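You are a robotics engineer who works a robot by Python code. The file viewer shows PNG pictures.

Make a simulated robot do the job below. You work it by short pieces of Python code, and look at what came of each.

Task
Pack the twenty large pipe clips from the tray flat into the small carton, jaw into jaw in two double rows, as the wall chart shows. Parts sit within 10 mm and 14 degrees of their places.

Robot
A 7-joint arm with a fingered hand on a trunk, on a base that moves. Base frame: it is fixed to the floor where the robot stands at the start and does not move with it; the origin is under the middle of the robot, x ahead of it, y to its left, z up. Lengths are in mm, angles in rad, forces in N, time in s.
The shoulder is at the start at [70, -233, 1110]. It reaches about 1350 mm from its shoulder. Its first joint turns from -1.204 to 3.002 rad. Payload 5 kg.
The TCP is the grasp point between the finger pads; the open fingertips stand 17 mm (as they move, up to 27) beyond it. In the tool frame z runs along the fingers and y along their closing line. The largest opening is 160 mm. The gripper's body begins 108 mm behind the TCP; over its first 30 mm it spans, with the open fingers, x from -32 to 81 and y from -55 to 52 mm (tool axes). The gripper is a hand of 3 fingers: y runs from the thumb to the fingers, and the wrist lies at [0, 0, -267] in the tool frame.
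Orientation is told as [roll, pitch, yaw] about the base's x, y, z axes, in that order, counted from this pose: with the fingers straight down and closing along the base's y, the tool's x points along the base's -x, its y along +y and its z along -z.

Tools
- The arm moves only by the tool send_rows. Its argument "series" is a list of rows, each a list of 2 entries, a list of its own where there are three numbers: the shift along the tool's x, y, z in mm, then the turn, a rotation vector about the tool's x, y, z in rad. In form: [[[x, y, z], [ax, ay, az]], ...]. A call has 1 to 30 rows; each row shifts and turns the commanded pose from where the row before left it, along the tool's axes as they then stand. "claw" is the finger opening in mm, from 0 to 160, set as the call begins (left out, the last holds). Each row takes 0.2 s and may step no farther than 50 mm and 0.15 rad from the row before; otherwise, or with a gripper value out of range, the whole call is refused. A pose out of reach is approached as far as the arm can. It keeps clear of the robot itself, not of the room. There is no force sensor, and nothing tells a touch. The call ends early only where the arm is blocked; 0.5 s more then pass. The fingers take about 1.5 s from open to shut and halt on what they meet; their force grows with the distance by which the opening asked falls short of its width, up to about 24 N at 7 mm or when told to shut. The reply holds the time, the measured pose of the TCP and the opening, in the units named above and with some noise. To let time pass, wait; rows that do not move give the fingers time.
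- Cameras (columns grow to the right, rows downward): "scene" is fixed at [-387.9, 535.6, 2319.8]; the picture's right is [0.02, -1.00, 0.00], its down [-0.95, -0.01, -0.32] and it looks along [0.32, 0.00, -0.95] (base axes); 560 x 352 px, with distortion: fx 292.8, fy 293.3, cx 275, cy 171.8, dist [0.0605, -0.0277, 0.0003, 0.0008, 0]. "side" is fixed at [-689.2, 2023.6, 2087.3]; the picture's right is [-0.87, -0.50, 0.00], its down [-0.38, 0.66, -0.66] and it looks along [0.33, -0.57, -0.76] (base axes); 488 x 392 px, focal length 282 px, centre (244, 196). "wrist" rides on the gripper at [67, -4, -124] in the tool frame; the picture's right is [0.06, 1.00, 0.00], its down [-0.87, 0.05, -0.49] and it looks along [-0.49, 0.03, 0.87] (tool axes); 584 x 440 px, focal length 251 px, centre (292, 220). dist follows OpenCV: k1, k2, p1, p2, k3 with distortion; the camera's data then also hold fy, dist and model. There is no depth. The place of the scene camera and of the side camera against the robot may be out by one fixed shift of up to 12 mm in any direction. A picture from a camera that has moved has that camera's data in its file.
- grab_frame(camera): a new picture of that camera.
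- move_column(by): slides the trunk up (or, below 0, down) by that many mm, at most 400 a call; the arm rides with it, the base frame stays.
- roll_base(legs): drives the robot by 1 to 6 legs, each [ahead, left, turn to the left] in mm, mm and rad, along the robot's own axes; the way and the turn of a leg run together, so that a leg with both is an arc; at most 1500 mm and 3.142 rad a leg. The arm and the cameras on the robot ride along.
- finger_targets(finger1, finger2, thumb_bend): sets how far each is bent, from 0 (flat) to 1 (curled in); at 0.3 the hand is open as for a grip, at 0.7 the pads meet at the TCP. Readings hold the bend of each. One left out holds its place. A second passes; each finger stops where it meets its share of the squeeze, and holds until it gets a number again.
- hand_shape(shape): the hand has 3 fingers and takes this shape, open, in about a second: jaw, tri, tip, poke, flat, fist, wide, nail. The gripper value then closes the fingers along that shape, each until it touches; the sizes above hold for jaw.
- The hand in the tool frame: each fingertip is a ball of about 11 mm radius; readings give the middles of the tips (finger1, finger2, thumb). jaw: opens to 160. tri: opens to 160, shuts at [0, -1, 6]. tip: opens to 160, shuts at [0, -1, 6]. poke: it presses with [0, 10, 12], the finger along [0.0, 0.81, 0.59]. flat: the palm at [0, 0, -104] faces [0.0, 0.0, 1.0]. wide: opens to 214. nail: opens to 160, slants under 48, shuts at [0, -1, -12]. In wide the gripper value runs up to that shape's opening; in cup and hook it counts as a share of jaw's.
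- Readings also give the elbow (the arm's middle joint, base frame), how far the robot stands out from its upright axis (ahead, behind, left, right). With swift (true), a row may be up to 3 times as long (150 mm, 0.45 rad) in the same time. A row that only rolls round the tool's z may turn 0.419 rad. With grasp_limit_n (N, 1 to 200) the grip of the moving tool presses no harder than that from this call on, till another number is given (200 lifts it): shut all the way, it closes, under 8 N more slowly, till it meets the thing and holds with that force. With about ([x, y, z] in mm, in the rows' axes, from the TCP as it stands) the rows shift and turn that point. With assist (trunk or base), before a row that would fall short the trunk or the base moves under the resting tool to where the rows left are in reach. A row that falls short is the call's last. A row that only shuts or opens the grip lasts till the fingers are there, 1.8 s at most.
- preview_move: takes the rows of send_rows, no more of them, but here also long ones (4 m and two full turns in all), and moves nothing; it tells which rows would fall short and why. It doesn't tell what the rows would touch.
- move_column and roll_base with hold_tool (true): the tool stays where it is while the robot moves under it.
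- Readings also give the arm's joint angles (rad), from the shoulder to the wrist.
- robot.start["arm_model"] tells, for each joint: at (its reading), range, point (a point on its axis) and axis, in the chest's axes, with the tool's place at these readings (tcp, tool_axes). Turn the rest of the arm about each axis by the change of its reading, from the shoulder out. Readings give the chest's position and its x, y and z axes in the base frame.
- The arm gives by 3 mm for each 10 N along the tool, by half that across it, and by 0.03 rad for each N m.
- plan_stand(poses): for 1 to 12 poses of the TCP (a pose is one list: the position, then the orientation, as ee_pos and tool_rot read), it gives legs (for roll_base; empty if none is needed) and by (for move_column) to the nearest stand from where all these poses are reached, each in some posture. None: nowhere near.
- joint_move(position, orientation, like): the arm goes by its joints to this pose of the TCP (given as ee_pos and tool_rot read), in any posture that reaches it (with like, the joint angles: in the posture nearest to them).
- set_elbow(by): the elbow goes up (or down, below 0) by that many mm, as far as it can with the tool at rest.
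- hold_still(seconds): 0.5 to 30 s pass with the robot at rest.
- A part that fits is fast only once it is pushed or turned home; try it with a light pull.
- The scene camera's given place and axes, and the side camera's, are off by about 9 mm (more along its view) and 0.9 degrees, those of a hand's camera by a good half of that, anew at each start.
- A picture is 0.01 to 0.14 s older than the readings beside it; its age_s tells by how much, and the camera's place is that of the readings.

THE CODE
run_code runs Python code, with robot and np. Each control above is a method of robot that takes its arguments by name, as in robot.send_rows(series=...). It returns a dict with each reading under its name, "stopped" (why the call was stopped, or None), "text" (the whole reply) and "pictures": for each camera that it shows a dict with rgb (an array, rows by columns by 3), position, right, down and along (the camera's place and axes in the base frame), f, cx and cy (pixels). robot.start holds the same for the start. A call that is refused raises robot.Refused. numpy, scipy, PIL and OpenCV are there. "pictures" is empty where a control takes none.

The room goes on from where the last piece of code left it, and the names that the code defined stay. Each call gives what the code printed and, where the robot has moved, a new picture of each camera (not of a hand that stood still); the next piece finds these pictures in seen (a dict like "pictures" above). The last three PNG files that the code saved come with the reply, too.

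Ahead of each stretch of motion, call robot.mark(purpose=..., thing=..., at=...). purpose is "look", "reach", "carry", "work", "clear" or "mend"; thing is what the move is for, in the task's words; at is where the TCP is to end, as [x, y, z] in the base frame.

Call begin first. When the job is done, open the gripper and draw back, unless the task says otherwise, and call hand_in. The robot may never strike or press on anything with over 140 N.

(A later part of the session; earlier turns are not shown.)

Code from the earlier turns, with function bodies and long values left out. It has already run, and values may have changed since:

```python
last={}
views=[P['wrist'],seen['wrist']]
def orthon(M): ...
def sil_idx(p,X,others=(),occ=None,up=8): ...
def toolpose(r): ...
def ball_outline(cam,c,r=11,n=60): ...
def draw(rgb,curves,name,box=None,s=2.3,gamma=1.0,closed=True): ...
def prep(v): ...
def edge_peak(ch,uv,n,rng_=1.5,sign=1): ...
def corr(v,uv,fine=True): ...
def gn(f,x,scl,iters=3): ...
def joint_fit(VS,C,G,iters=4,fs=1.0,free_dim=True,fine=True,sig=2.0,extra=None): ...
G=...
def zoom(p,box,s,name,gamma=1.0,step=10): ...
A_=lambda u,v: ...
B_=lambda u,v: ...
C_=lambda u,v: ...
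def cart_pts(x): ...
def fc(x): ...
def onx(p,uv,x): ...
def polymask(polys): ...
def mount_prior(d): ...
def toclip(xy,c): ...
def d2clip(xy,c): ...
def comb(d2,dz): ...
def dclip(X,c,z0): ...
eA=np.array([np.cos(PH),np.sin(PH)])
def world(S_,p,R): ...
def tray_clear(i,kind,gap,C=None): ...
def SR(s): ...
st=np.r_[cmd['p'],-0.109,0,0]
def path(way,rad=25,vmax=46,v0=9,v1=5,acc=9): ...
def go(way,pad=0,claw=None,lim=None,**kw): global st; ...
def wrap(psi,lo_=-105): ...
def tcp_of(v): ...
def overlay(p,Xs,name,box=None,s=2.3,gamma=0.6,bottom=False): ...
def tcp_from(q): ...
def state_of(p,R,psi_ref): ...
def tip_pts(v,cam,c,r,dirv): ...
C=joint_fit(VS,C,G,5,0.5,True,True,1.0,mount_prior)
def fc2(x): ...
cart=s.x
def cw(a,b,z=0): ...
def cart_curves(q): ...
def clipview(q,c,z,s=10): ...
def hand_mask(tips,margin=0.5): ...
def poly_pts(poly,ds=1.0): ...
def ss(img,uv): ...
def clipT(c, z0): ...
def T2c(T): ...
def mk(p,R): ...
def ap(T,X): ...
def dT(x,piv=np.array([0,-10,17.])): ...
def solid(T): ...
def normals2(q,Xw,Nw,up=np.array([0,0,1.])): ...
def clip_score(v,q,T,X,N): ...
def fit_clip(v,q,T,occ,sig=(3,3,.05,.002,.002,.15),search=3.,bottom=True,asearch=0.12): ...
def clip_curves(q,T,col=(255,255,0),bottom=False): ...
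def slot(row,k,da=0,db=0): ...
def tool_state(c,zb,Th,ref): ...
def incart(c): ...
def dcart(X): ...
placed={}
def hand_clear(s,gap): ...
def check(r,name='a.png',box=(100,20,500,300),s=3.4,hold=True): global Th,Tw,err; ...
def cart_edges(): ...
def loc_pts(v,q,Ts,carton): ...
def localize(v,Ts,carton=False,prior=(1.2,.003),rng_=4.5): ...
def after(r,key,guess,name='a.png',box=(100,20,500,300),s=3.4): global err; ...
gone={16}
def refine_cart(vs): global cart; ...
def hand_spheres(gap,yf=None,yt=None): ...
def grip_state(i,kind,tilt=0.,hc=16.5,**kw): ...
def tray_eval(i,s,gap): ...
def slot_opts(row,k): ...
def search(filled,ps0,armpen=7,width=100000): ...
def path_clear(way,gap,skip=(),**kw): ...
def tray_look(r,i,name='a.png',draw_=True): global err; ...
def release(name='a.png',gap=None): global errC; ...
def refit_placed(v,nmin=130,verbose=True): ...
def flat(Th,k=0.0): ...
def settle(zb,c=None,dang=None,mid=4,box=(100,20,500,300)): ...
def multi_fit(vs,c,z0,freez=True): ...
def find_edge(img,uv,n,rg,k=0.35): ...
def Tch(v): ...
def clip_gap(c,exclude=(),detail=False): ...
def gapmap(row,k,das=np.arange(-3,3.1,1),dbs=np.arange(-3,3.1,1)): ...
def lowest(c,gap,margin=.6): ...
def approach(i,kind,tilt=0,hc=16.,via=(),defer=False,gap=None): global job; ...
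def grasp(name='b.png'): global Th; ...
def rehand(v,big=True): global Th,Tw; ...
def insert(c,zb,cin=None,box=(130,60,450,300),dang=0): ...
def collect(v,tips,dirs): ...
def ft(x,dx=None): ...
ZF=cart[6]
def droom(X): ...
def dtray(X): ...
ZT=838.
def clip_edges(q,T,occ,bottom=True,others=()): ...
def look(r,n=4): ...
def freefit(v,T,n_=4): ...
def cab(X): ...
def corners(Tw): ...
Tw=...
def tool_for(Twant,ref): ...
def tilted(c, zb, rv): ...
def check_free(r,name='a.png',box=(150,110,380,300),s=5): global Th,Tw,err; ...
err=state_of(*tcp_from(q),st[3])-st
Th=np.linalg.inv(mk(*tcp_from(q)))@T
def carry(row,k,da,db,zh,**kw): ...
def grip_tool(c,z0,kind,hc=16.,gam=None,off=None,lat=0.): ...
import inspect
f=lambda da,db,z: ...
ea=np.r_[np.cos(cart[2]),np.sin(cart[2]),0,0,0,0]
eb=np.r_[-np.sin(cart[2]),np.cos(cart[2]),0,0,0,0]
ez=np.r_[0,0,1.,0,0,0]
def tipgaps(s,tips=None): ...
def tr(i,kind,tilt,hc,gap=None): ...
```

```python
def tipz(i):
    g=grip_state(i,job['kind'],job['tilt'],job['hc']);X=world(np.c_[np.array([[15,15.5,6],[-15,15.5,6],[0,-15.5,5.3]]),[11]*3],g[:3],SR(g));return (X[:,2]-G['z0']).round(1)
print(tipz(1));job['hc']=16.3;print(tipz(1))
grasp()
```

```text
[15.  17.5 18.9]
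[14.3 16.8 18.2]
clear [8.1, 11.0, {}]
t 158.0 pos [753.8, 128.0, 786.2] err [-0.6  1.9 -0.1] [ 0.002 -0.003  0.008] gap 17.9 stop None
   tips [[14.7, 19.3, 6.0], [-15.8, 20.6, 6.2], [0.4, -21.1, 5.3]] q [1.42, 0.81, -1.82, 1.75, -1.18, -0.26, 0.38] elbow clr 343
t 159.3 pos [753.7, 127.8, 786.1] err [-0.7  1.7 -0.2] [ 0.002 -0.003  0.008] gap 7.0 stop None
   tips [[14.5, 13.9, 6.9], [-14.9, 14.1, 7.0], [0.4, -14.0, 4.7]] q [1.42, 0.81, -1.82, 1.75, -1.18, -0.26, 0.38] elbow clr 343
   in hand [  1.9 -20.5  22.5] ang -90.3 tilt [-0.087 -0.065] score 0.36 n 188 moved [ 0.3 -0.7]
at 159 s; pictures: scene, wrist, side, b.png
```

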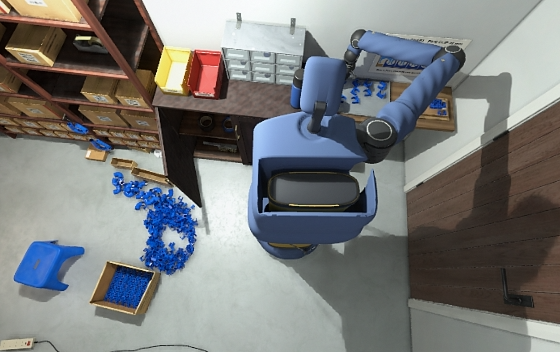

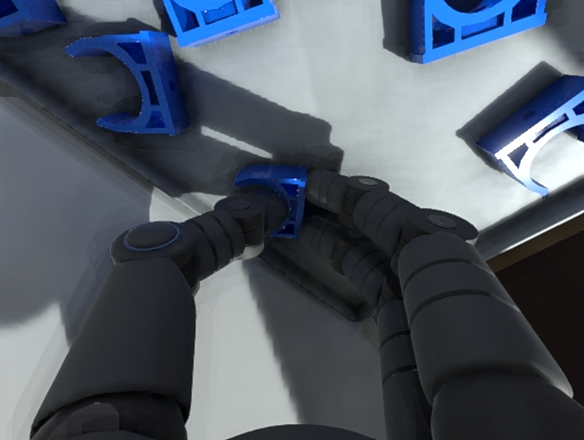

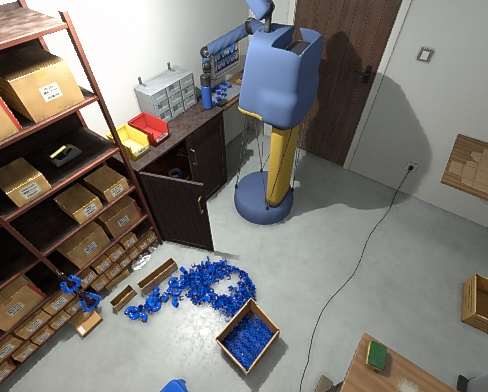

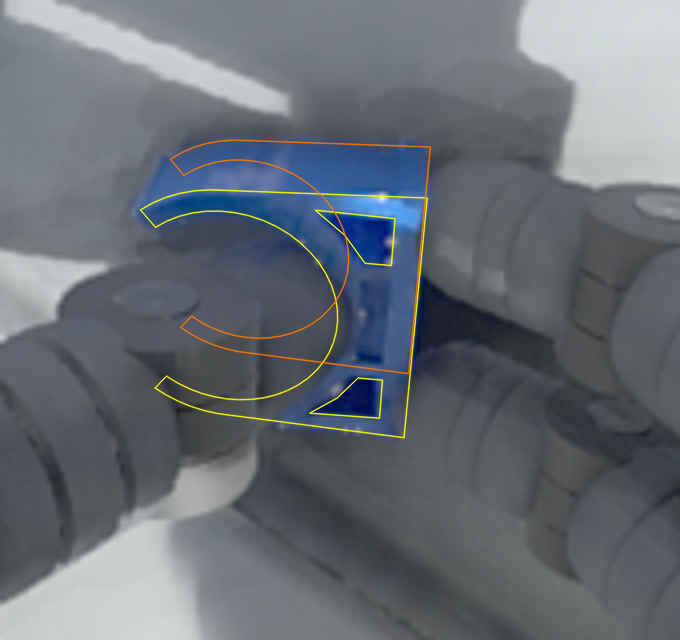

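```python
gapmap(2,2,np.arange(-4,3.1,1),np.arange(-4,3.1,1))
carry(2,2,-1.5,-.7,23.5);rehand(views[-1]);refit_placed(views[-1])
```

```text
db [-4. -3. -2. -1.  0.  1.  2.  3.]
da -4.0  [-2.4 -1.5 -0.7  0.6  1.6  2.6  2.   1.2]
da -3.0  [-2.4 -1.5 -0.7  0.6  1.6  2.4  1.6  0.7]
da -2.0  [-2.4 -1.6 -0.6  0.6  1.6  1.7  1.   0.3]
da -1.0  [-2.4 -1.6 -0.7  0.6  1.6  1.2  0.3 -0.6]
da  0.0  [-2.4 -1.7 -0.7  0.6  1.2  0.6 -0.4 -1.2]
da  1.0  [-2.5 -1.5 -0.5  0.2  0.4 -0.4 -1.  -1.7]
da  2.0  [-2.5 -1.8 -1.3 -0.8 -0.7 -1.1 -1.7 -2.4]
da  3.0  [-3.1 -2.6 -2.2 -1.7 -1.6 -2.  -2.5 -3.1]
   hover gaps {'cart': 16.5, (1, 4): 26.2, (1, 3): 2.8, (1, 2): 2.5, (2, 3): 0.9, (1, 1): 27.7}
path {'room': 10.8, 'cart': 26.4, 'clip': 47.0} 18 hover [ 583.81 -376.46  810.16    1.45    0.08   -0.07] {'room': np.float64(71.4), 'cart': np.float64(26.6), 'clips': np.float64(10.3)}
t 163.5 pos [584.7, -375.7, 807.9] err [ 0.9  0.8 -2.3] [-0.    -0.003  0.003] gap 6.2 stop None
   tips [[14.5, 13.9, 6.9], [-14.9, 14.1, 7.0], [0.4, -14.0, 4.7]] q [1.46, 1.47, -1.86, 1.51, -1.09, 0.08, -1.4] elbow clr 140
   loc e [-0.839  1.463  0.517 -0.001  0.001 -0.001] rms 0.31 nw 790 err [ 0.405 -0.317 -0.438  0.002 -0.004 -0.003]
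   held [ 27.9 -13.   -0.6] z 23.8 in hand [  2.8 -21.1  21.9] tilt [-0.115 -0.069] score 0.62 n 191
   held [ 27.9 -13.3  -0.5] z 24.2 in hand [  3.  -21.1  21.6] ang -90.0 tilt [-0.119 -0.068] score 0.63
   refit (1, 4) [ 28.4 -76.1  -0.3] score 0.81 n 257
   refit (1, 3) [ 28.4 -34.   -0.2] score 0.62 n 257
   refit (2, 4) [ 28.7 -99.5  -2.4] score 0.83 n 145
   refit (2, 3) [ 27.7 -53.1   1.3] score 0.84 n 257
   refit (1, 0) [27.1 98.1  1.4] score 0.67 n 257
   refit (4, 0) [-28.4  76.8  -0.3] score 0.34 n 163
   refit (4, 4) [-28.4 -97.7  -1.2] score 0.89 n 160
   refit (1, 1) [25.5 54.8  0.2] score 0.67 n 139
at 164 s; pictures: scene, wrist, side, a.png
```

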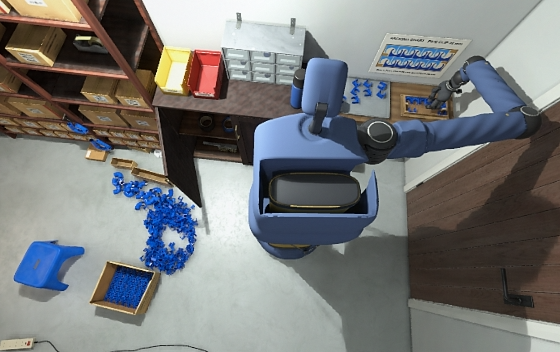

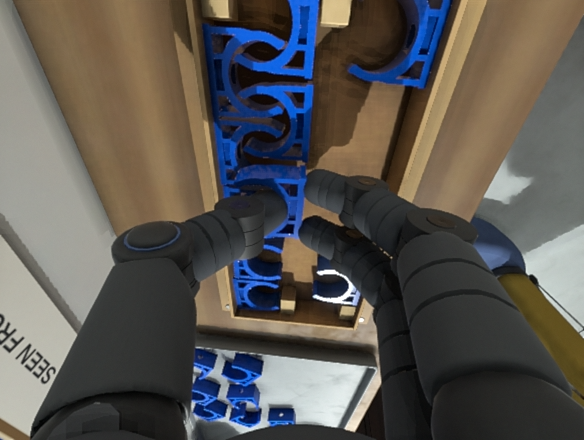

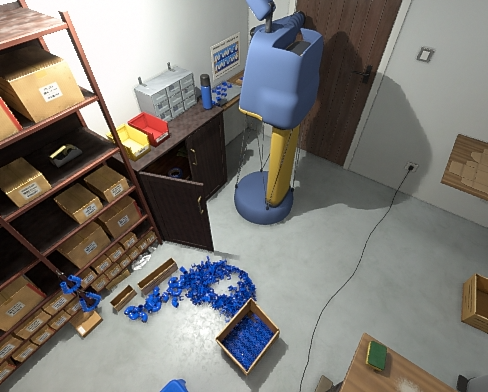

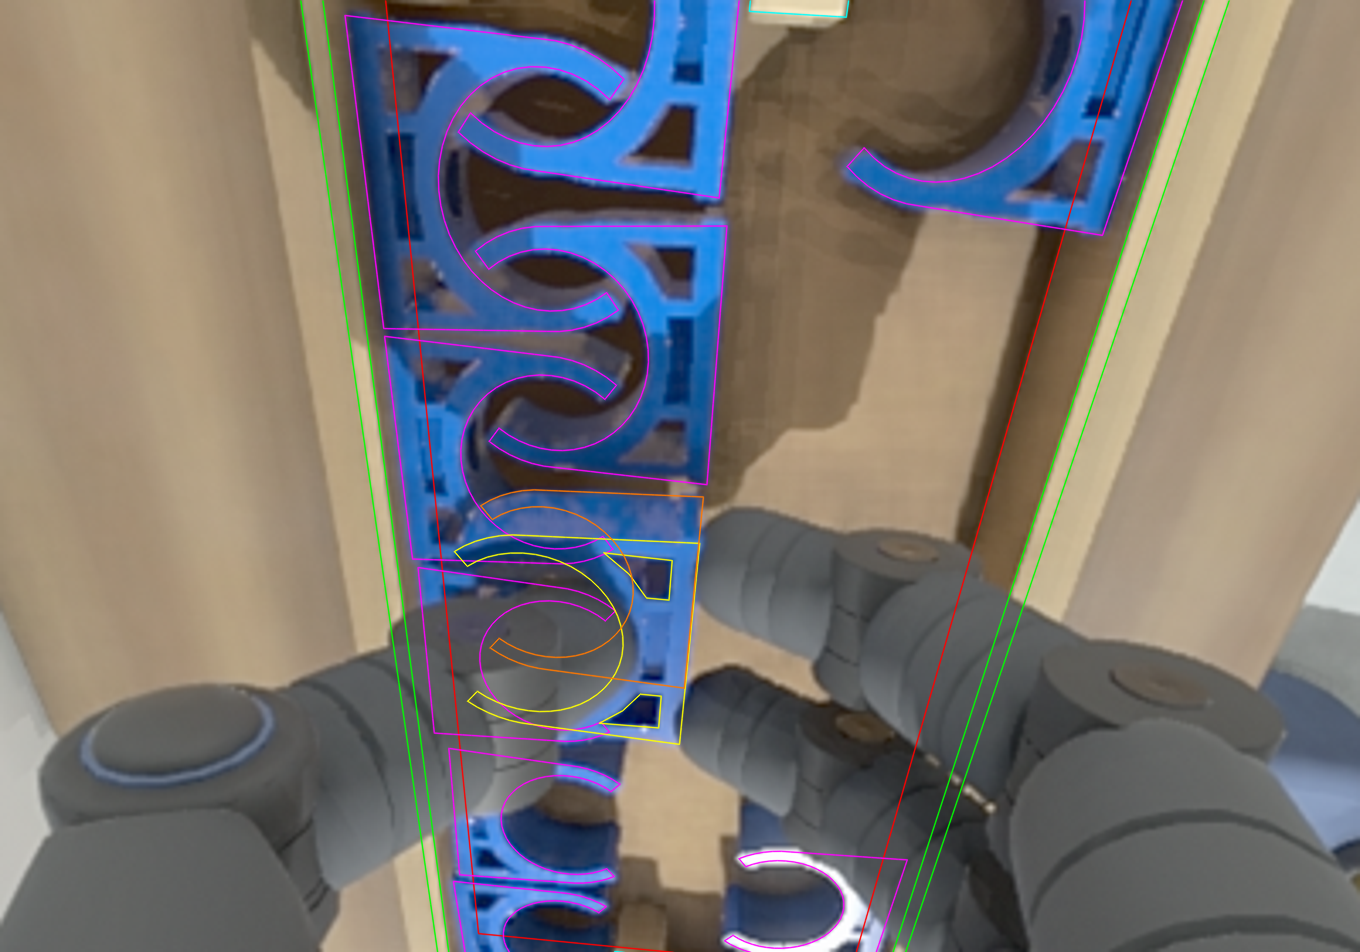

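```python
gapmap(2,2,np.arange(-9,2.1,1),np.arange(-2,6.1,1))
for da,db in((-6,2),(-4,1),(0,0),(1,-.3)):
    c=slot(2,2,da,db);print(da,db,lowest(c,7,.6),lowest(c,19,.3))
T2,sc=freefit(views[-1],Th,5);print(T2[:3,3].round(1),T2[:2,2].round(3),sc)
print(corners(Tw).T)
```

```text
db [-2. -1.  0.  1.  2.  3.  4.  5.  6.]
da -9.0  [-0.2  1.   2.   3.   3.4  2.4  1.5  0.6 -0.7]
da -8.0  [-0.2  1.   2.   3.   3.3  2.3  1.3  0.3 -0.8]
da -7.0  [-0.2  1.   2.   3.   3.1  2.1  1.2  0.3 -0.9]
da -6.0  [-0.2  1.   2.   3.   2.8  1.9  1.  -0.1 -1.2]
da -5.0  [-0.3  1.   1.9  2.8  2.4  1.5  0.6 -0.4 -1.4]
da -4.0  [-0.5  0.8  1.8  2.8  2.1  1.2  0.3 -0.9 -1.7]
da -3.0  [-0.5  0.8  1.8  2.5  1.6  0.7 -0.3 -1.2 -2.1]
da -2.0  [-0.5  0.8  1.8  1.8  1.1  0.3 -0.7 -1.6 -2.5]
da -1.0  [-0.5  0.7  1.7  1.2  0.4 -0.5 -1.2 -2.1 -3. ]
da  0.0  [-0.5  0.7  1.3  0.7 -0.4 -1.2 -1.9 -2.6 -3.4]
da  1.0  [-0.4  0.2  0.5 -0.3 -0.9 -1.6 -2.5 -3.4 -3.9]
da  2.0  [-1.3 -0.8 -0.6 -1.1 -1.6 -2.3 -3.  -3.9 -4.3]
-6 2 14.300000000000004 13.550000000000004
-4 1 14.300000000000004 13.550000000000004
0 0 14.300000000000004 13.550000000000004
1 -0.3 14.300000000000004 13.550000000000004
[  3.8 -22.4  19. ] [-0.129 -0.003] 0.6141348158268513
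[[  0.3  39.4  39.7   0.7   0.3  39.4  39.7   0.7]
 [-33.5 -28.7   1.9   7.5 -32.9 -28.    2.5   8.1]
 [ 24.9  24.7  23.6  23.5  42.4  42.2  41.1  40.9]]
at 164 s; pictures: none, as the robot has not moved
```

```python
def hand_detail(c,zb,gap,n=4):
    s=tool_state(c,ZF+zb,flat(Th,.3),job['ref']);S_=hand_spheres(gap);X=world(S_,s[:3],SR(s))
    D=np.array([dclip(X,o,ZF)-S_[:,3] for o in placed.values()]);ks=list(placed)
    for j in np.argsort(D.min(0))[:n]: print('  ',S_[j].round(1),'z %.1f'%(X[j,2]-ZF),'ab',cab(X[j:j+1])[0][:2].round(1),ks[D[:,j].argmin()],'%.1f'%D[:,j].min())
hand_detail(slot(2,2),12,7,6)
print(flat(Th,.3).round(3),Th.round(3))
X=world(np.c_[np.array(last['fingertips']),[11]*3],*tcp_from(views[-1]['q']));print(X[:,2]-Tw[2,3])
```

```text
[  0.  -15.5   5.3  12.2] z 28.0 ab [22.2 -9.7] (1, 2) -1.6
   [  0.  -17.7   1.6  12.2] z 31.9 ab [ 24.2 -10.1] (1, 2) 2.2
   [15.2 14.5  6.7 10.3] z 23.3 ab [ -7.7 -24.5] (2, 3) 2.6
   [15.2 17.8  3.9 10.3] z 25.8 ab [-11.2 -24.8] (2, 3) 6.0
   [  0.  -20.   -2.1  12.2] z 35.7 ab [ 26.2 -10.4] (1, 2) 6.1
   [15.2 21.2  1.2 10.3] z 28.3 ab [-14.7 -25. ] (2, 3) 9.7
[[  0.996  -0.     -0.094   2.581]
 [ -0.007  -0.998  -0.065 -21.174]
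 [ -0.094   0.065  -0.993  21.57 ]
 [  0.      0.      0.      1.   ]] [[  0.993  -0.     -0.119   3.021]
 [ -0.008  -0.998  -0.068 -21.118]
 [ -0.119   0.068  -0.991  21.552]
 [  0.      0.      0.      1.   ]]
[11.2281195  13.58873241 16.49140406]
at 164 s; pictures: none, as the robot has not moved
```

```python
print(insert(slot(2,2,0.5,-.1),13.3,slot(2,2,-5,1.3)))
```

```text
final clear {'room': 71.8, 'cart': 18.7, 'clips': -0.3} {'room': 71.8, 'cart': 14.7, 'clips': 0.0} {'cart': 20.0, (1, 4): 28.2, (1, 3): 3.1, (1, 2): 6.5, (2, 3): 3.1, (1, 1): 25.9} {'cart': 14.5, (1, 4): 26.5, (1, 3): 1.0, (1, 2): 1.1, (2, 3): 1.6, (1, 1): 27.0}
t 164.6 pos [586.8, -373.7, 799.9] err [1.3 1.4 0.6] [ 0.001 -0.003  0.003] gap 6.4 stop None
   tips [[14.8, 14.7, 6.1], [-14.9, 14.1, 7.0], [0.4, -14.0, 4.7]] q [1.5, 1.46, -1.94, 1.5, -1.06, 0.1, -1.41] elbow clr 139
   loc e [ 0.272  1.708  1.824 -0.003  0.     0.002] rms 0.31 nw 760 err [-0.071  0.949  0.816  0.004  0.002 -0.003]
   held [ 28.5 -10.4  -1.6] z 14.5 in hand [  3.4 -20.8  21.6] tilt [-0.114 -0.061] score 0.58 n 190
   gaps {'cart': 15.0, (1, 4): 27.0, (1, 3): 1.4, (1, 2): 1.9, (2, 3): 2.9, (1, 1): 26.4}
(np.float64(0.990692462458984), np.float64(1.1637387587440564))
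at 165 s; pictures: scene, wrist, side, a.png
```

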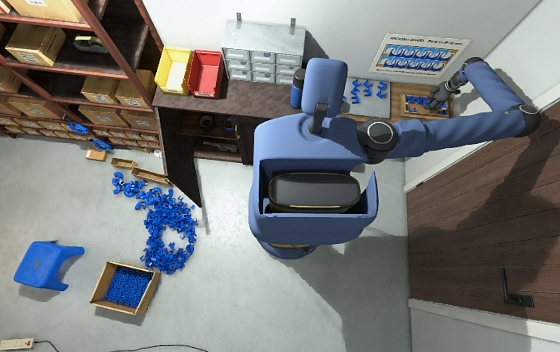

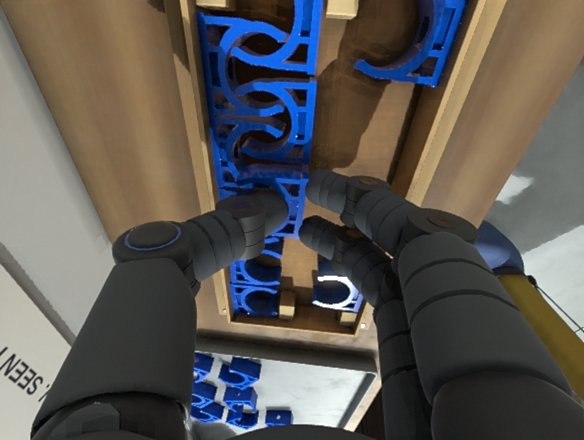

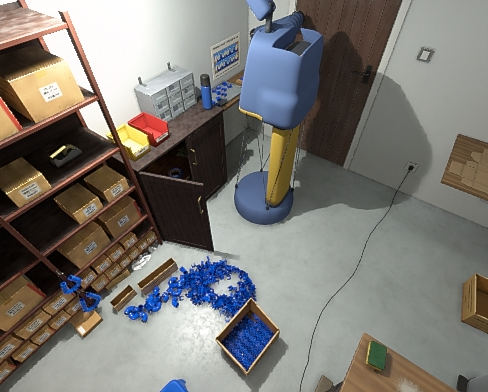

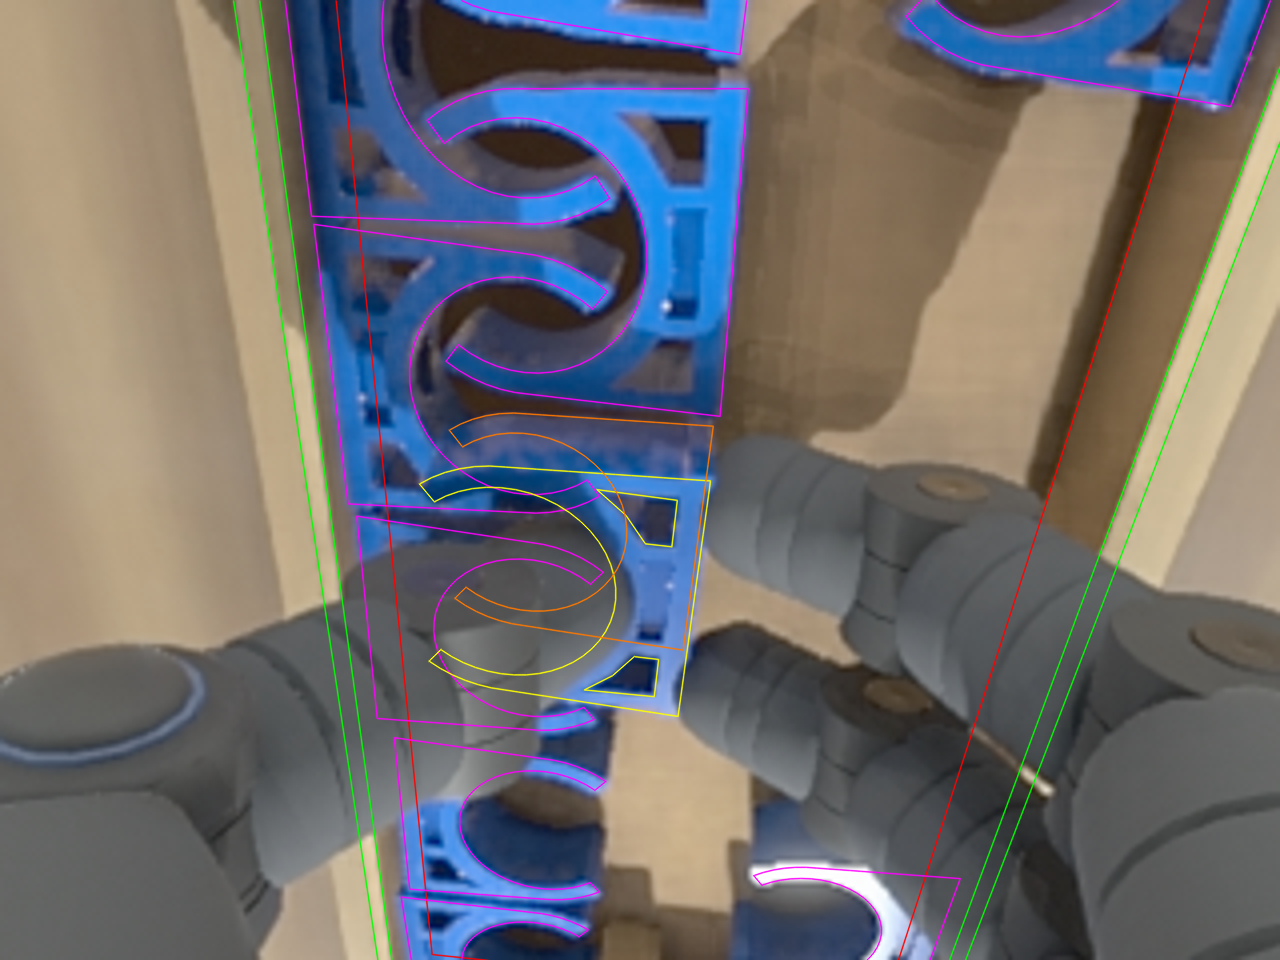

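```python
v=release(gap=19)
```

```text
t 165.8 pos [586.4, -375.2, 799.7] err [ 0.9 -0.1  0.4] [ 0.001 -0.003  0.003] gap 20.6 stop None
   tips [[15.0, 20.9, 6.5], [-14.4, 20.1, 6.2], [0.5, -23.2, 4.4]] q [1.5, 1.46, -1.94, 1.5, -1.05, 0.1, -1.4] elbow clr 139
   free fit: z 1.0 tilt [-0.01  -0.001] score 0.71
   placed (2, 2) [27.3 -9.2  0. ] score 0.70 n 270
at 166 s; pictures: scene, wrist, side, a.png
```

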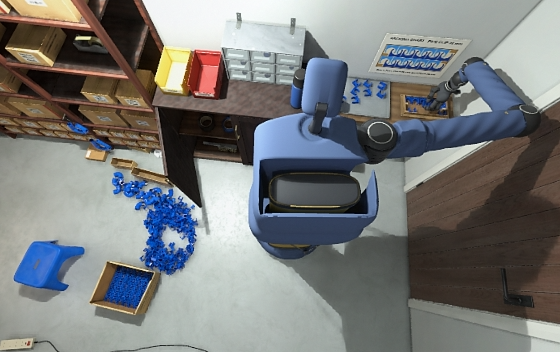

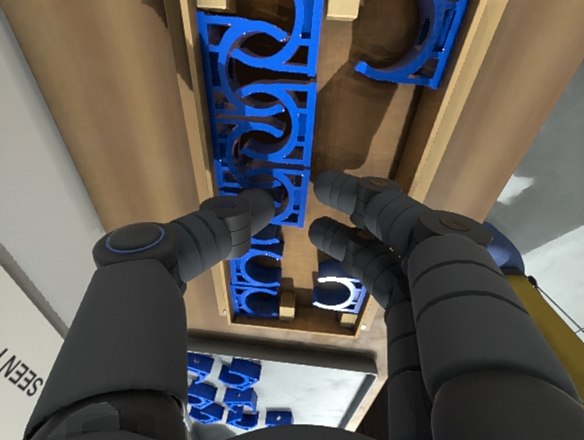

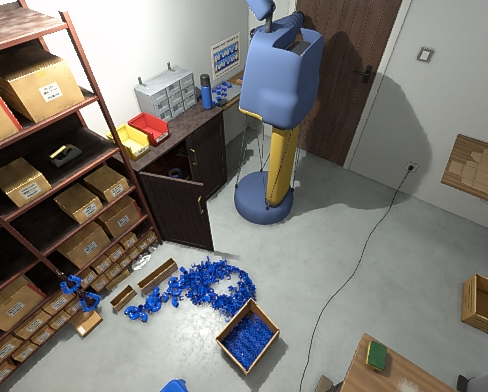

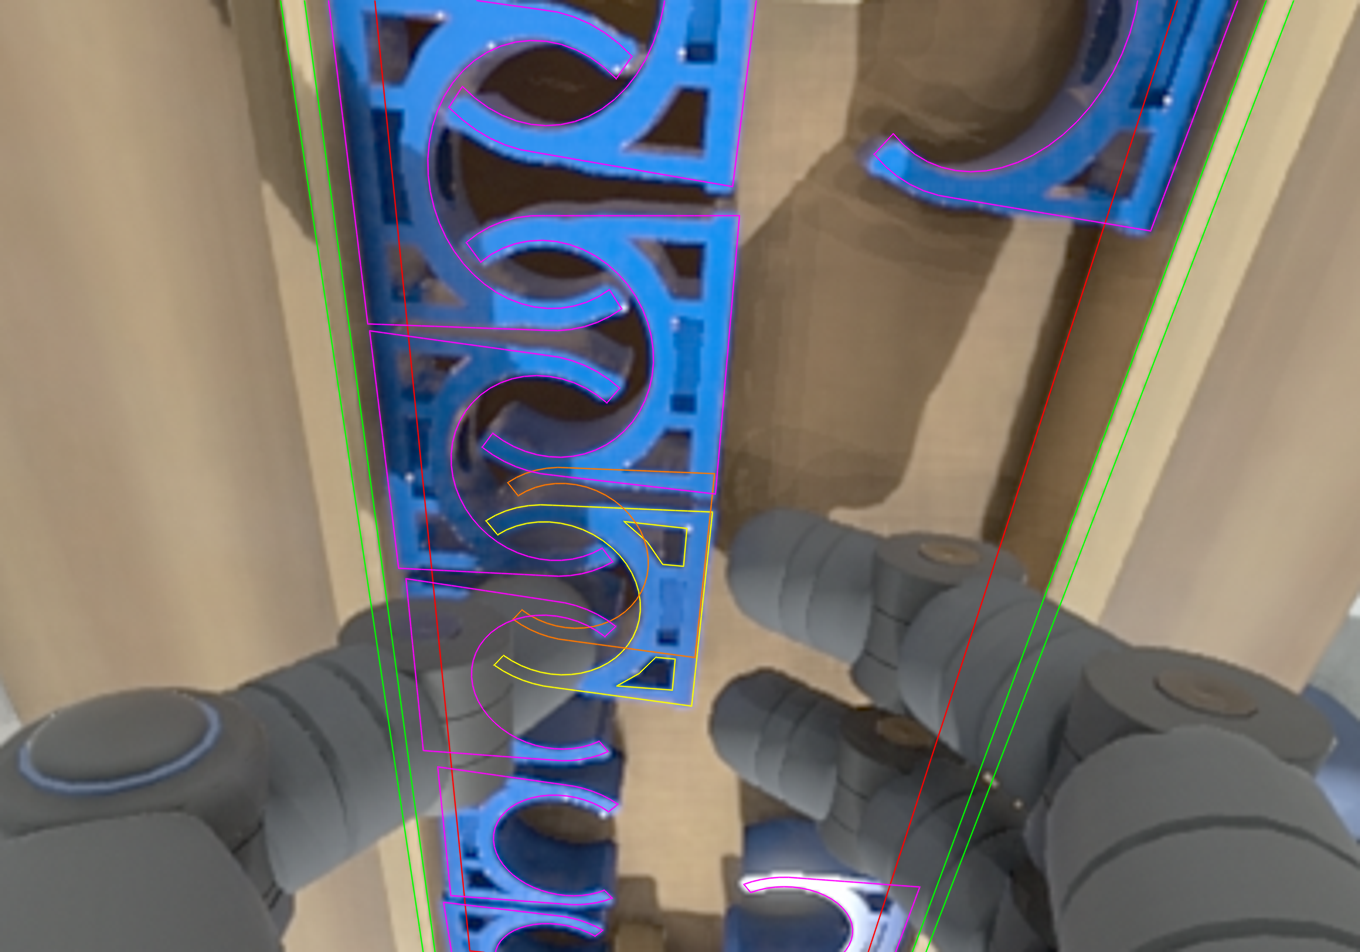

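```python
refit_placed(v,150)
def push_state(a,b,zf,tilt,psi=None):
    # state that puts the middle of the two finger balls at carton (a,b), zf over the floor
    tips=np.array(last['fingertips']);m=tips[:2].mean(0)
    s=np.r_[0,0,0,cart[2]+np.pi/2 if psi is None else psi,-eb[:2]*np.radians(tilt)]
    s[:3]=np.r_[cw(a,b)[:2],ZF+zf]-SR(s)@m;return s
s1=push_state(-13.5,-31,21.5,12);s2=push_state(-6.6,-31,21.5,12)
for s in (s1,s2):
    X=world(np.c_[np.array(last['fingertips']),[11]*3],s[:3],SR(s));print(s.round(2),cab(X)[:,:2].round(1).tolist(),(X[:,2]-ZF).round(1),hand_clear(s,20),tipgaps(s))
print(st.round(2),err)
```

```text
refit (1, 4) [ 28.3 -76.7  -0.1] score 0.81 n 257
   refit (1, 3) [ 28.5 -34.6  -0.1] score 0.71 n 250
   refit (2, 3) [ 27.7 -52.5   1.5] score 0.84 n 257
   refit (1, 0) [27.2 97.8  3.5] score 0.68 n 257
   refit (4, 0) [-28.   77.   -0.1] score 0.38 n 220
   refit (1, 1) [25.2 55.2 -1. ] score 0.74 n 191
   refit (2, 2) [27.3 -9.2  0.2] score 0.83 n 219
[ 582.06 -395.62  797.27    1.46   -0.02   -0.21] [[-13.9, -45.7], [-13.1, -16.3], [28.8, -31.2]] [21.3 21.7 32.5] {'room': np.float64(64.0), 'cart': np.float64(10.0), 'clips': np.float64(1.9)} [{'cart': 30.8, '(2, 3)': 3.6}, {'cart': 31.5, '(2, 2)': 2.9}, {'cart': 16.8, '(2, 3)': 4.2, '(2, 2)': 4.3}]
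[ 588.92 -396.37  797.27    1.46   -0.02   -0.21] [[-7.0, -45.7], [-6.2, -16.3], [35.7, -31.2]] [21.3 21.7 32.5] {'room': np.float64(64.0), 'cart': np.float64(9.6), 'clips': np.float64(-2.3)} [{'cart': 37.7, '(2, 3)': -2.9}, {'cart': 38.4, '(2, 2)': -3.4}, {'cart': 10.2, '(1, 3)': 6.0, '(2, 3)': 4.4, '(2, 2)': 4.6}]
[ 585.49 -375.11  799.33    1.46    0.09   -0.07] [ 0.16886681  0.5004872   0.146049    0.00367488  0.00070096 -0.00335085]
at 166 s; pictures: none, as the robot has not moved
```

```python
E=np.r_[err[0],0,-.4,err[3],0,0]
robot.mark(purpose='work',thing='pipe clip',at=s2[:3].tolist())
mid=(st+s1-E)/2+ez*2
r=go([mid,s1-E,s2-E],v0=4,v1=2,acc=3,rad=3)
def survey(r,name='a.png',box=(130,20,450,320),s=4,nmin=130,search=3.2,keys=()):
    global err
    v=look(r);fixed=[clipT(c,ZF) for k,c in placed.items() if k not in keys]
    q=localize(v,fixed,True,(1.5,.003));err=state_of(*tcp_from(q),st[3])-st;print('   err',err.round(3),'rms %.2f'%v['rms'])
    for k in keys:
        T,sc,n=fit_clip(v,q,clipT(placed[k],ZF),v['occ'],(2,2,.05,.002,.002,.06),search,True,.06)
        print('   ',k,incart(T2c(T)),'score %.2f n %d'%(sc,n))
        if sc>.3 and n>70: placed[k]=T2c(T)
    refit_placed(v,nmin)
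    cur=cart_curves(q)
    for c in placed.values(): cur+=clip_curves(q,clipT(c,ZF),(255,0,255))[:1]
    draw(v['rgb'],cur,name,box,s,0.6);return v
v=survey(r,keys=[(2,2),(2,3)])
```

```text
t 167.7 pos [591.2, -396.1, 796.3] err [ 2.4  0.3 -1.4] [ 0.003 -0.001  0.008] gap 19.5 stop None
   tips [[15.2, 19.7, 7.1], [-14.4, 20.1, 6.2], [-0.3, -21.8, 5.3]] q [1.48, 1.52, -1.93, 1.58, -0.91, -0.05, -1.42] elbow clr 131
   err [ 0.591  0.607 -0.529  0.008  0.002 -0.001] rms 0.28
    (2, 2) [ 30.9 -12.2  -2.4] score 0.64 n 258
    (2, 3) [ 30.7 -55.8  -3.8] score 0.55 n 298
   refit (1, 4) [ 28.5 -78.1  -0.9] score 0.75 n 257
   refit (1, 3) [ 28.4 -34.4  -3.3] score 0.70 n 157
   refit (1, 2) [27.4  9.6  1. ] score 0.75 n 133
   refit (2, 4) [ 29.6 -98.8   0. ] score 0.83 n 257
   refit (2, 3) [ 30.8 -56.1  -4.6] score 0.76 n 245
   refit (1, 0) [27.3 97.7  3.1] score 0.69 n 257
   refit (4, 0) [-29.7  77.   -1.3] score 0.35 n 242
   refit (4, 4) [-28.3 -97.4   0. ] score 0.82 n 257
   refit (1, 1) [25.2 55.  -1.1] score 0.74 n 257
   refit (2, 2) [ 31.  -12.1  -2.5] score 0.79 n 203
at 168 s; pictures: scene, wrist, side, a.png
```

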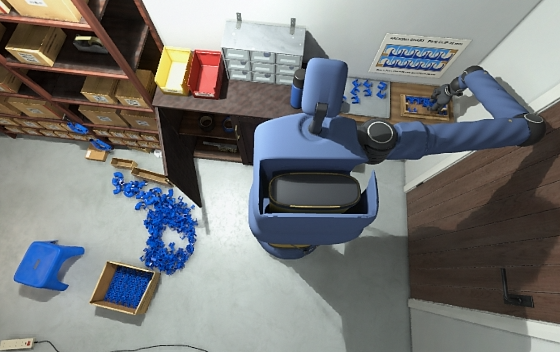

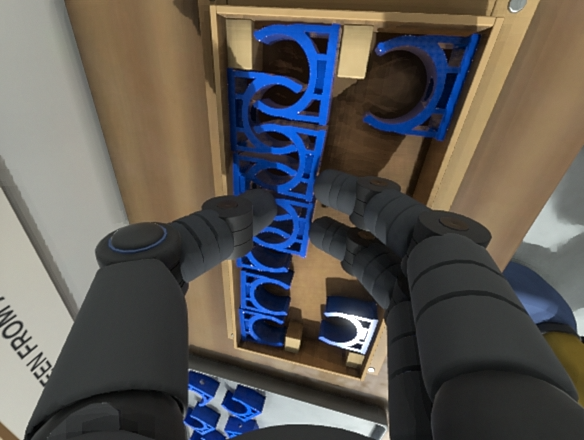

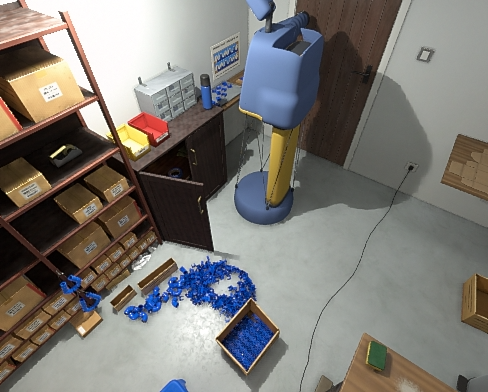

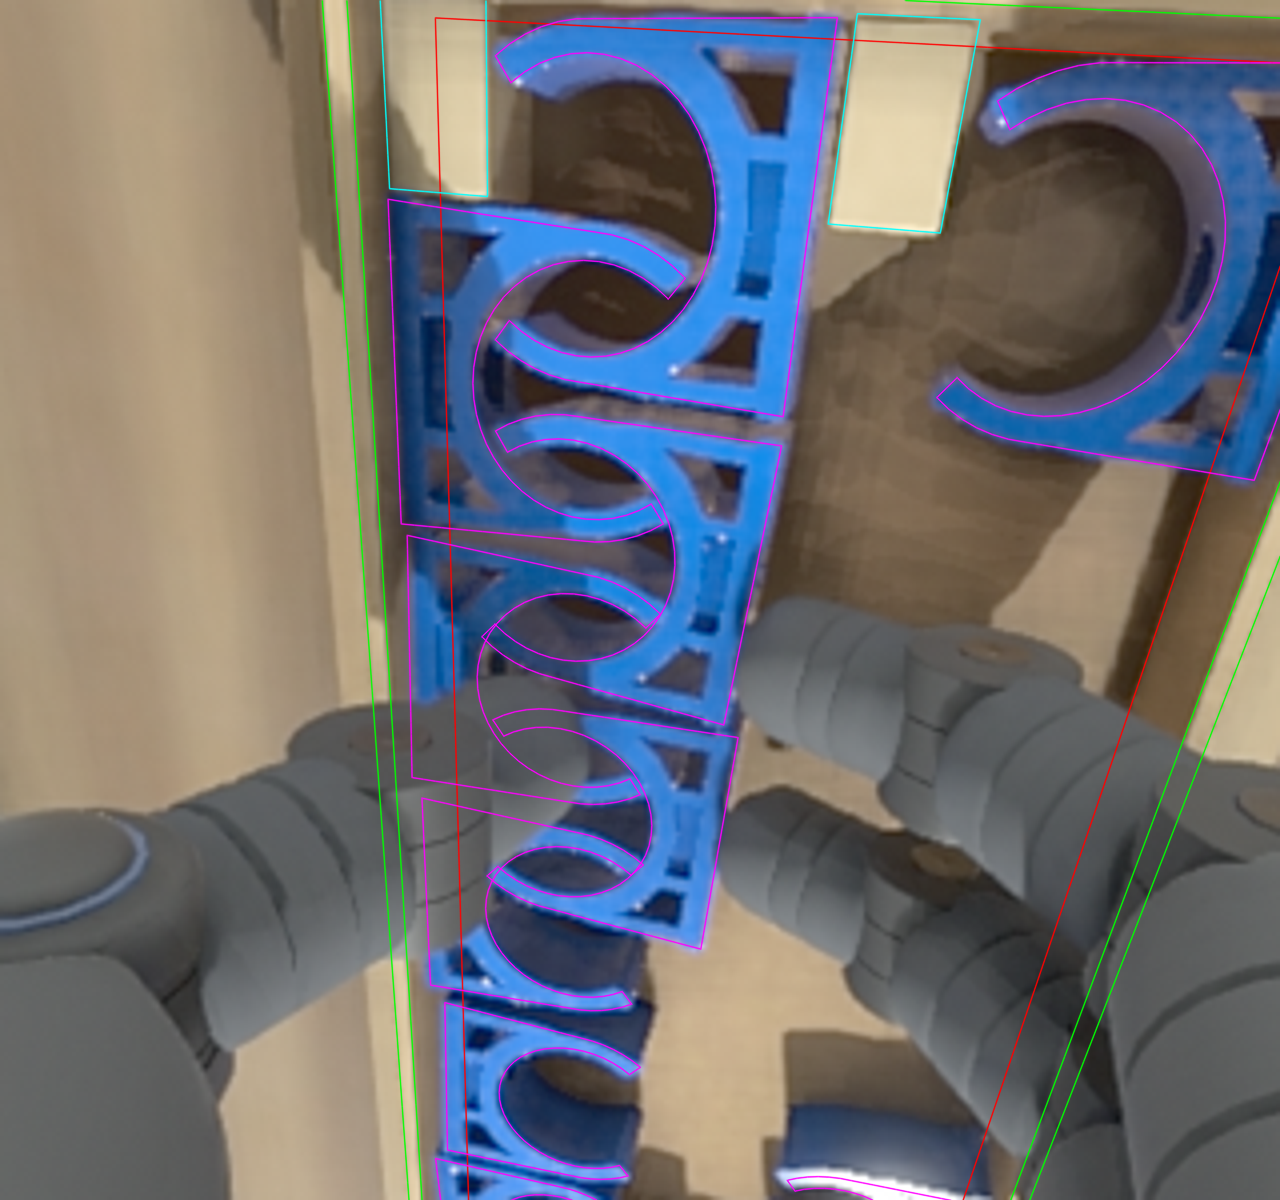

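```python
placed[(4,0)]=np.r_[cw(-27.5,75.8)[:2],cart[2]+np.radians(-1)]
src=inspect.getsource(refit_placed).replace('sc>.3','sc>.5');exec(src)
def approach(i,kind,tilt=0,hc=16.,via=(),defer=False,gap=None,pre=()):
    global job
    job=dict(i=i,kind=kind,tilt=tilt,hc=hc,gap=gap or (10 if kind else 18))
    g=grip_state(i,kind,tilt,hc,gam=np.radians(8));hov=g+[0,0,21-(hc-16),0,0,0]
    if tilt: hov[:2]-=eA*4;hov[2]+=tilt*.3
    top=hov.copy();top[2]=ZT+6
    if tilt: top[:2]-=eA*14
    up=(pre[-1] if len(pre) else st).copy();up[2]=ZT
    way=list(pre)+[up]+list(via)+[top,hov];cl,n=path_clear(way,job['gap'],(i,));print('path',cl,n,'goal',g.round(2))
    assert cl['room']>4 and cl['clip']>2,cl
    robot.mark(purpose='reach',thing='pipe clip',at=g[:3].tolist())
    ch=abs(last['finger_gap']-job['gap'])>3;job['defer']=ch and defer
    r=go(way,claw=job['gap'] if ch and not defer else None)
    v,q,T,sc=tray_look(r,i)
    if sc>.3: C[i]=T2c(T)
    for j in range(20):
        if j not in gone and j!=i and np.linalg.norm(C[j,:2]-C[i,:2])<130:
            T,sc,n=fit_clip(v,q,clipT(C[j],G['z0']),v['occ'],(1.5,1.5,.05,.002,.002,.04),1.8,True,.04);d=T2c(T)-C[j];d[2]=(d[2]+np.pi)%(2*np.pi)-np.pi
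            if n>170 and sc>.35:
                C[j]+=d*.6
                if np.linalg.norm(d[:2])>.9 or abs(d[2])>.03: print('   neighbour',j,d.round(2),n)
approach(8,-1,0,16.5,pre=[st-ea*8+ez*9])
```

```text
path {'room': 56.8, 'cart': 18.9, 'clip': 33.9} 15 goal [661.68 -26.49 786.97   1.54   0.     0.  ]
t 171.2 pos [661.6, -26.3, 808.0] err [-0.1  0.2  0.5] [ 0.001 -0.005  0.004] gap 10.0 stop None
   tips [[15.0, 15.0, 5.9], [-15.5, 16.5, 6.7], [0.0, -17.0, 4.8]] q [1.52, 1.08, -1.92, 1.86, -1.2, -0.14, -0.78] elbow clr 234
   loc e [-0.34   1.348 -1.011 -0.001 -0.     0.002] rms 0.41 nw 462 err [-0.038 -0.339 -0.254  0.004 -0.002 -0.005] | clip 8 moved [-0.  -0.2] 0.1 score 0.66 n 271
at 171 s; pictures: scene, wrist, side, a.png
```

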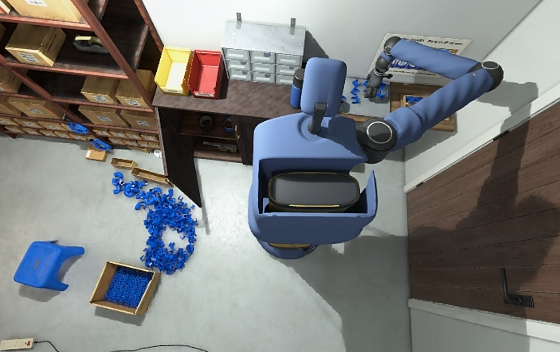

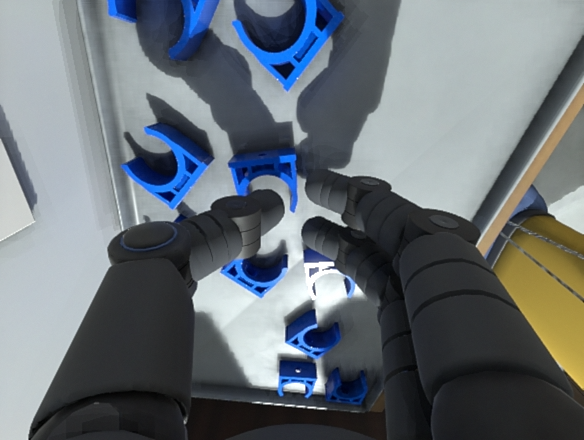

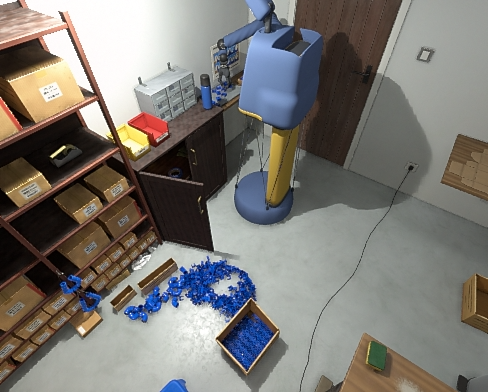

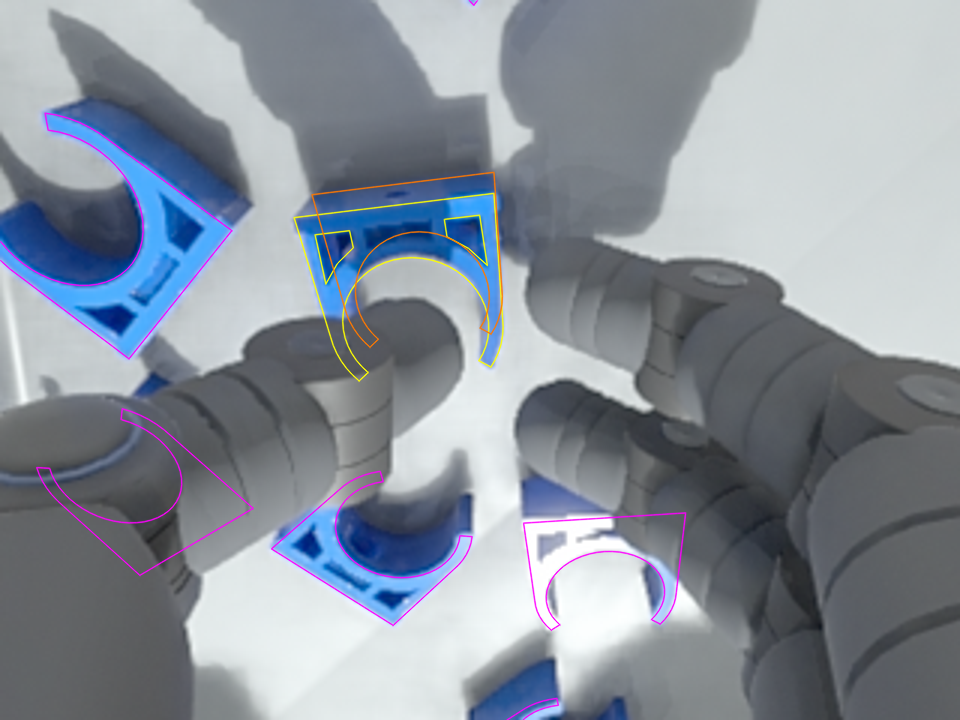

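```python
grasp()
assert abs(Th[1,3]+16)<2.5 and abs(Th[0,3])<6
carry(4,3,3.5,4,24);rehand(views[-1]);refit_placed(views[-1])
for da,db in((2,3),(1,2),(0,0),(-.7,0)):
    c=slot(4,3,da,db);print(da,db,lowest(c,1,.6),lowest(c,9,.3),clip_gap(c,detail=True))
```

```text
clear [56.8, 70.5, {}]
t 172.1 pos [663.0, -24.9, 787.9] err [1.3 1.5 0.7] [ 0.001 -0.005  0.006] gap 10.0 stop None
   tips [[15.0, 15.0, 5.9], [-15.5, 16.5, 6.7], [0.0, -17.0, 4.8]] q [1.48, 1.07, -1.92, 1.84, -1.17, -0.16, -0.79] elbow clr 238
t 173.1 pos [663.1, -24.8, 787.9] err [1.4 1.6 0.7] [ 0.001 -0.005  0.006] gap 0.3 stop None
   tips [[14.9, 10.6, 7.6], [-14.7, 10.1, 6.5], [-0.7, -11.9, 6.0]] q [1.48, 1.07, -1.92, 1.84, -1.17, -0.16, -0.79] elbow clr 238
   in hand [ -2.2 -16.   23.2] ang 169.3 tilt [ 0.001 -0.006] score 0.49 n 205 moved [-0.1 -1.1]
   hover gaps {'cart': 4.5, (1, 4): 29.0, (1, 3): 31.8, (2, 4): 19.2, (2, 3): 14.6, (4, 4): 6.5, (2, 2): 15.1}
path {'room': 58.7, 'cart': 99.0, 'clip': 30.4} 19 hover [ 553.38 -396.01  812.51   -0.3    -0.      0.  ] {'room': np.float64(76.5), 'cart': np.float64(14.8), 'clips': np.float64(14.5)}
t 177.3 pos [554.8, -396.4, 810.5] err [ 1.4 -0.4 -2. ] [-0.005  0.001  0.003] gap 0.3 stop None
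   tips [[14.9, 10.6, 7.6], [-15.1, 9.7, 6.4], [-0.3, -11.2, 5.6]] q [1.4, 1.48, -1.79, 1.52, -1.18, -0.01, 0.35] elbow clr 133
   loc e [-0.366  1.058 -0.038 -0.     0.001 -0.001] rms 0.27 nw 769 err [ 0.531 -0.429 -0.647  0.003 -0.005  0.003]
   held [-23.2 -51.1   0.9] z 23.8 in hand [ -2.6 -16.2  22.9] tilt [-0.015  0.019] score 0.75 n 196
   held [-23.3 -51.4   0.6] z 24.2 in hand [ -2.5 -16.6  22.5] ang 168.7 tilt [-0.015  0.03 ] score 0.75
   refit (1, 4) [ 28.7 -78.6  -0.2] score 0.76 n 169
   refit (1, 3) [ 27.7 -35.1  -0.7] score 0.71 n 193
   refit (4, 0) [-27.4  75.7  -1. ] score 0.85 n 212
   refit (4, 4) [-27.9 -97.6  -0.1] score 0.64 n 193
2 3 3.0500000000000003 4.550000000000001 {'cart': 3.0, (1, 4): 30.6, (1, 3): 32.7, (2, 4): 19.7, (2, 3): 16.1, (4, 4): 5.4, (2, 2): 16.8}
1 2 0.3 0.3 {'cart': 2.0, (1, 4): 31.8, (1, 3): 33.2, (2, 4): 20.0, (2, 3): 17.0, (4, 4): 4.4, (2, 2): 18.0}
0 0 0.3 0.3 {'cart': 1.0, (1, 4): 33.1, (1, 3): 33.4, (2, 4): 19.8, (2, 3): 17.8, (4, 4): 2.4, (2, 2): 19.6}
-0.7 0 0.3 0.3 {'cart': 0.3, (1, 4): 33.8, (1, 3): 34.0, (2, 4): 20.5, (2, 3): 18.5, (4, 4): 2.4, (2, 2): 20.3}
at 177 s; pictures: scene, wrist, side, b.png, a.png
```

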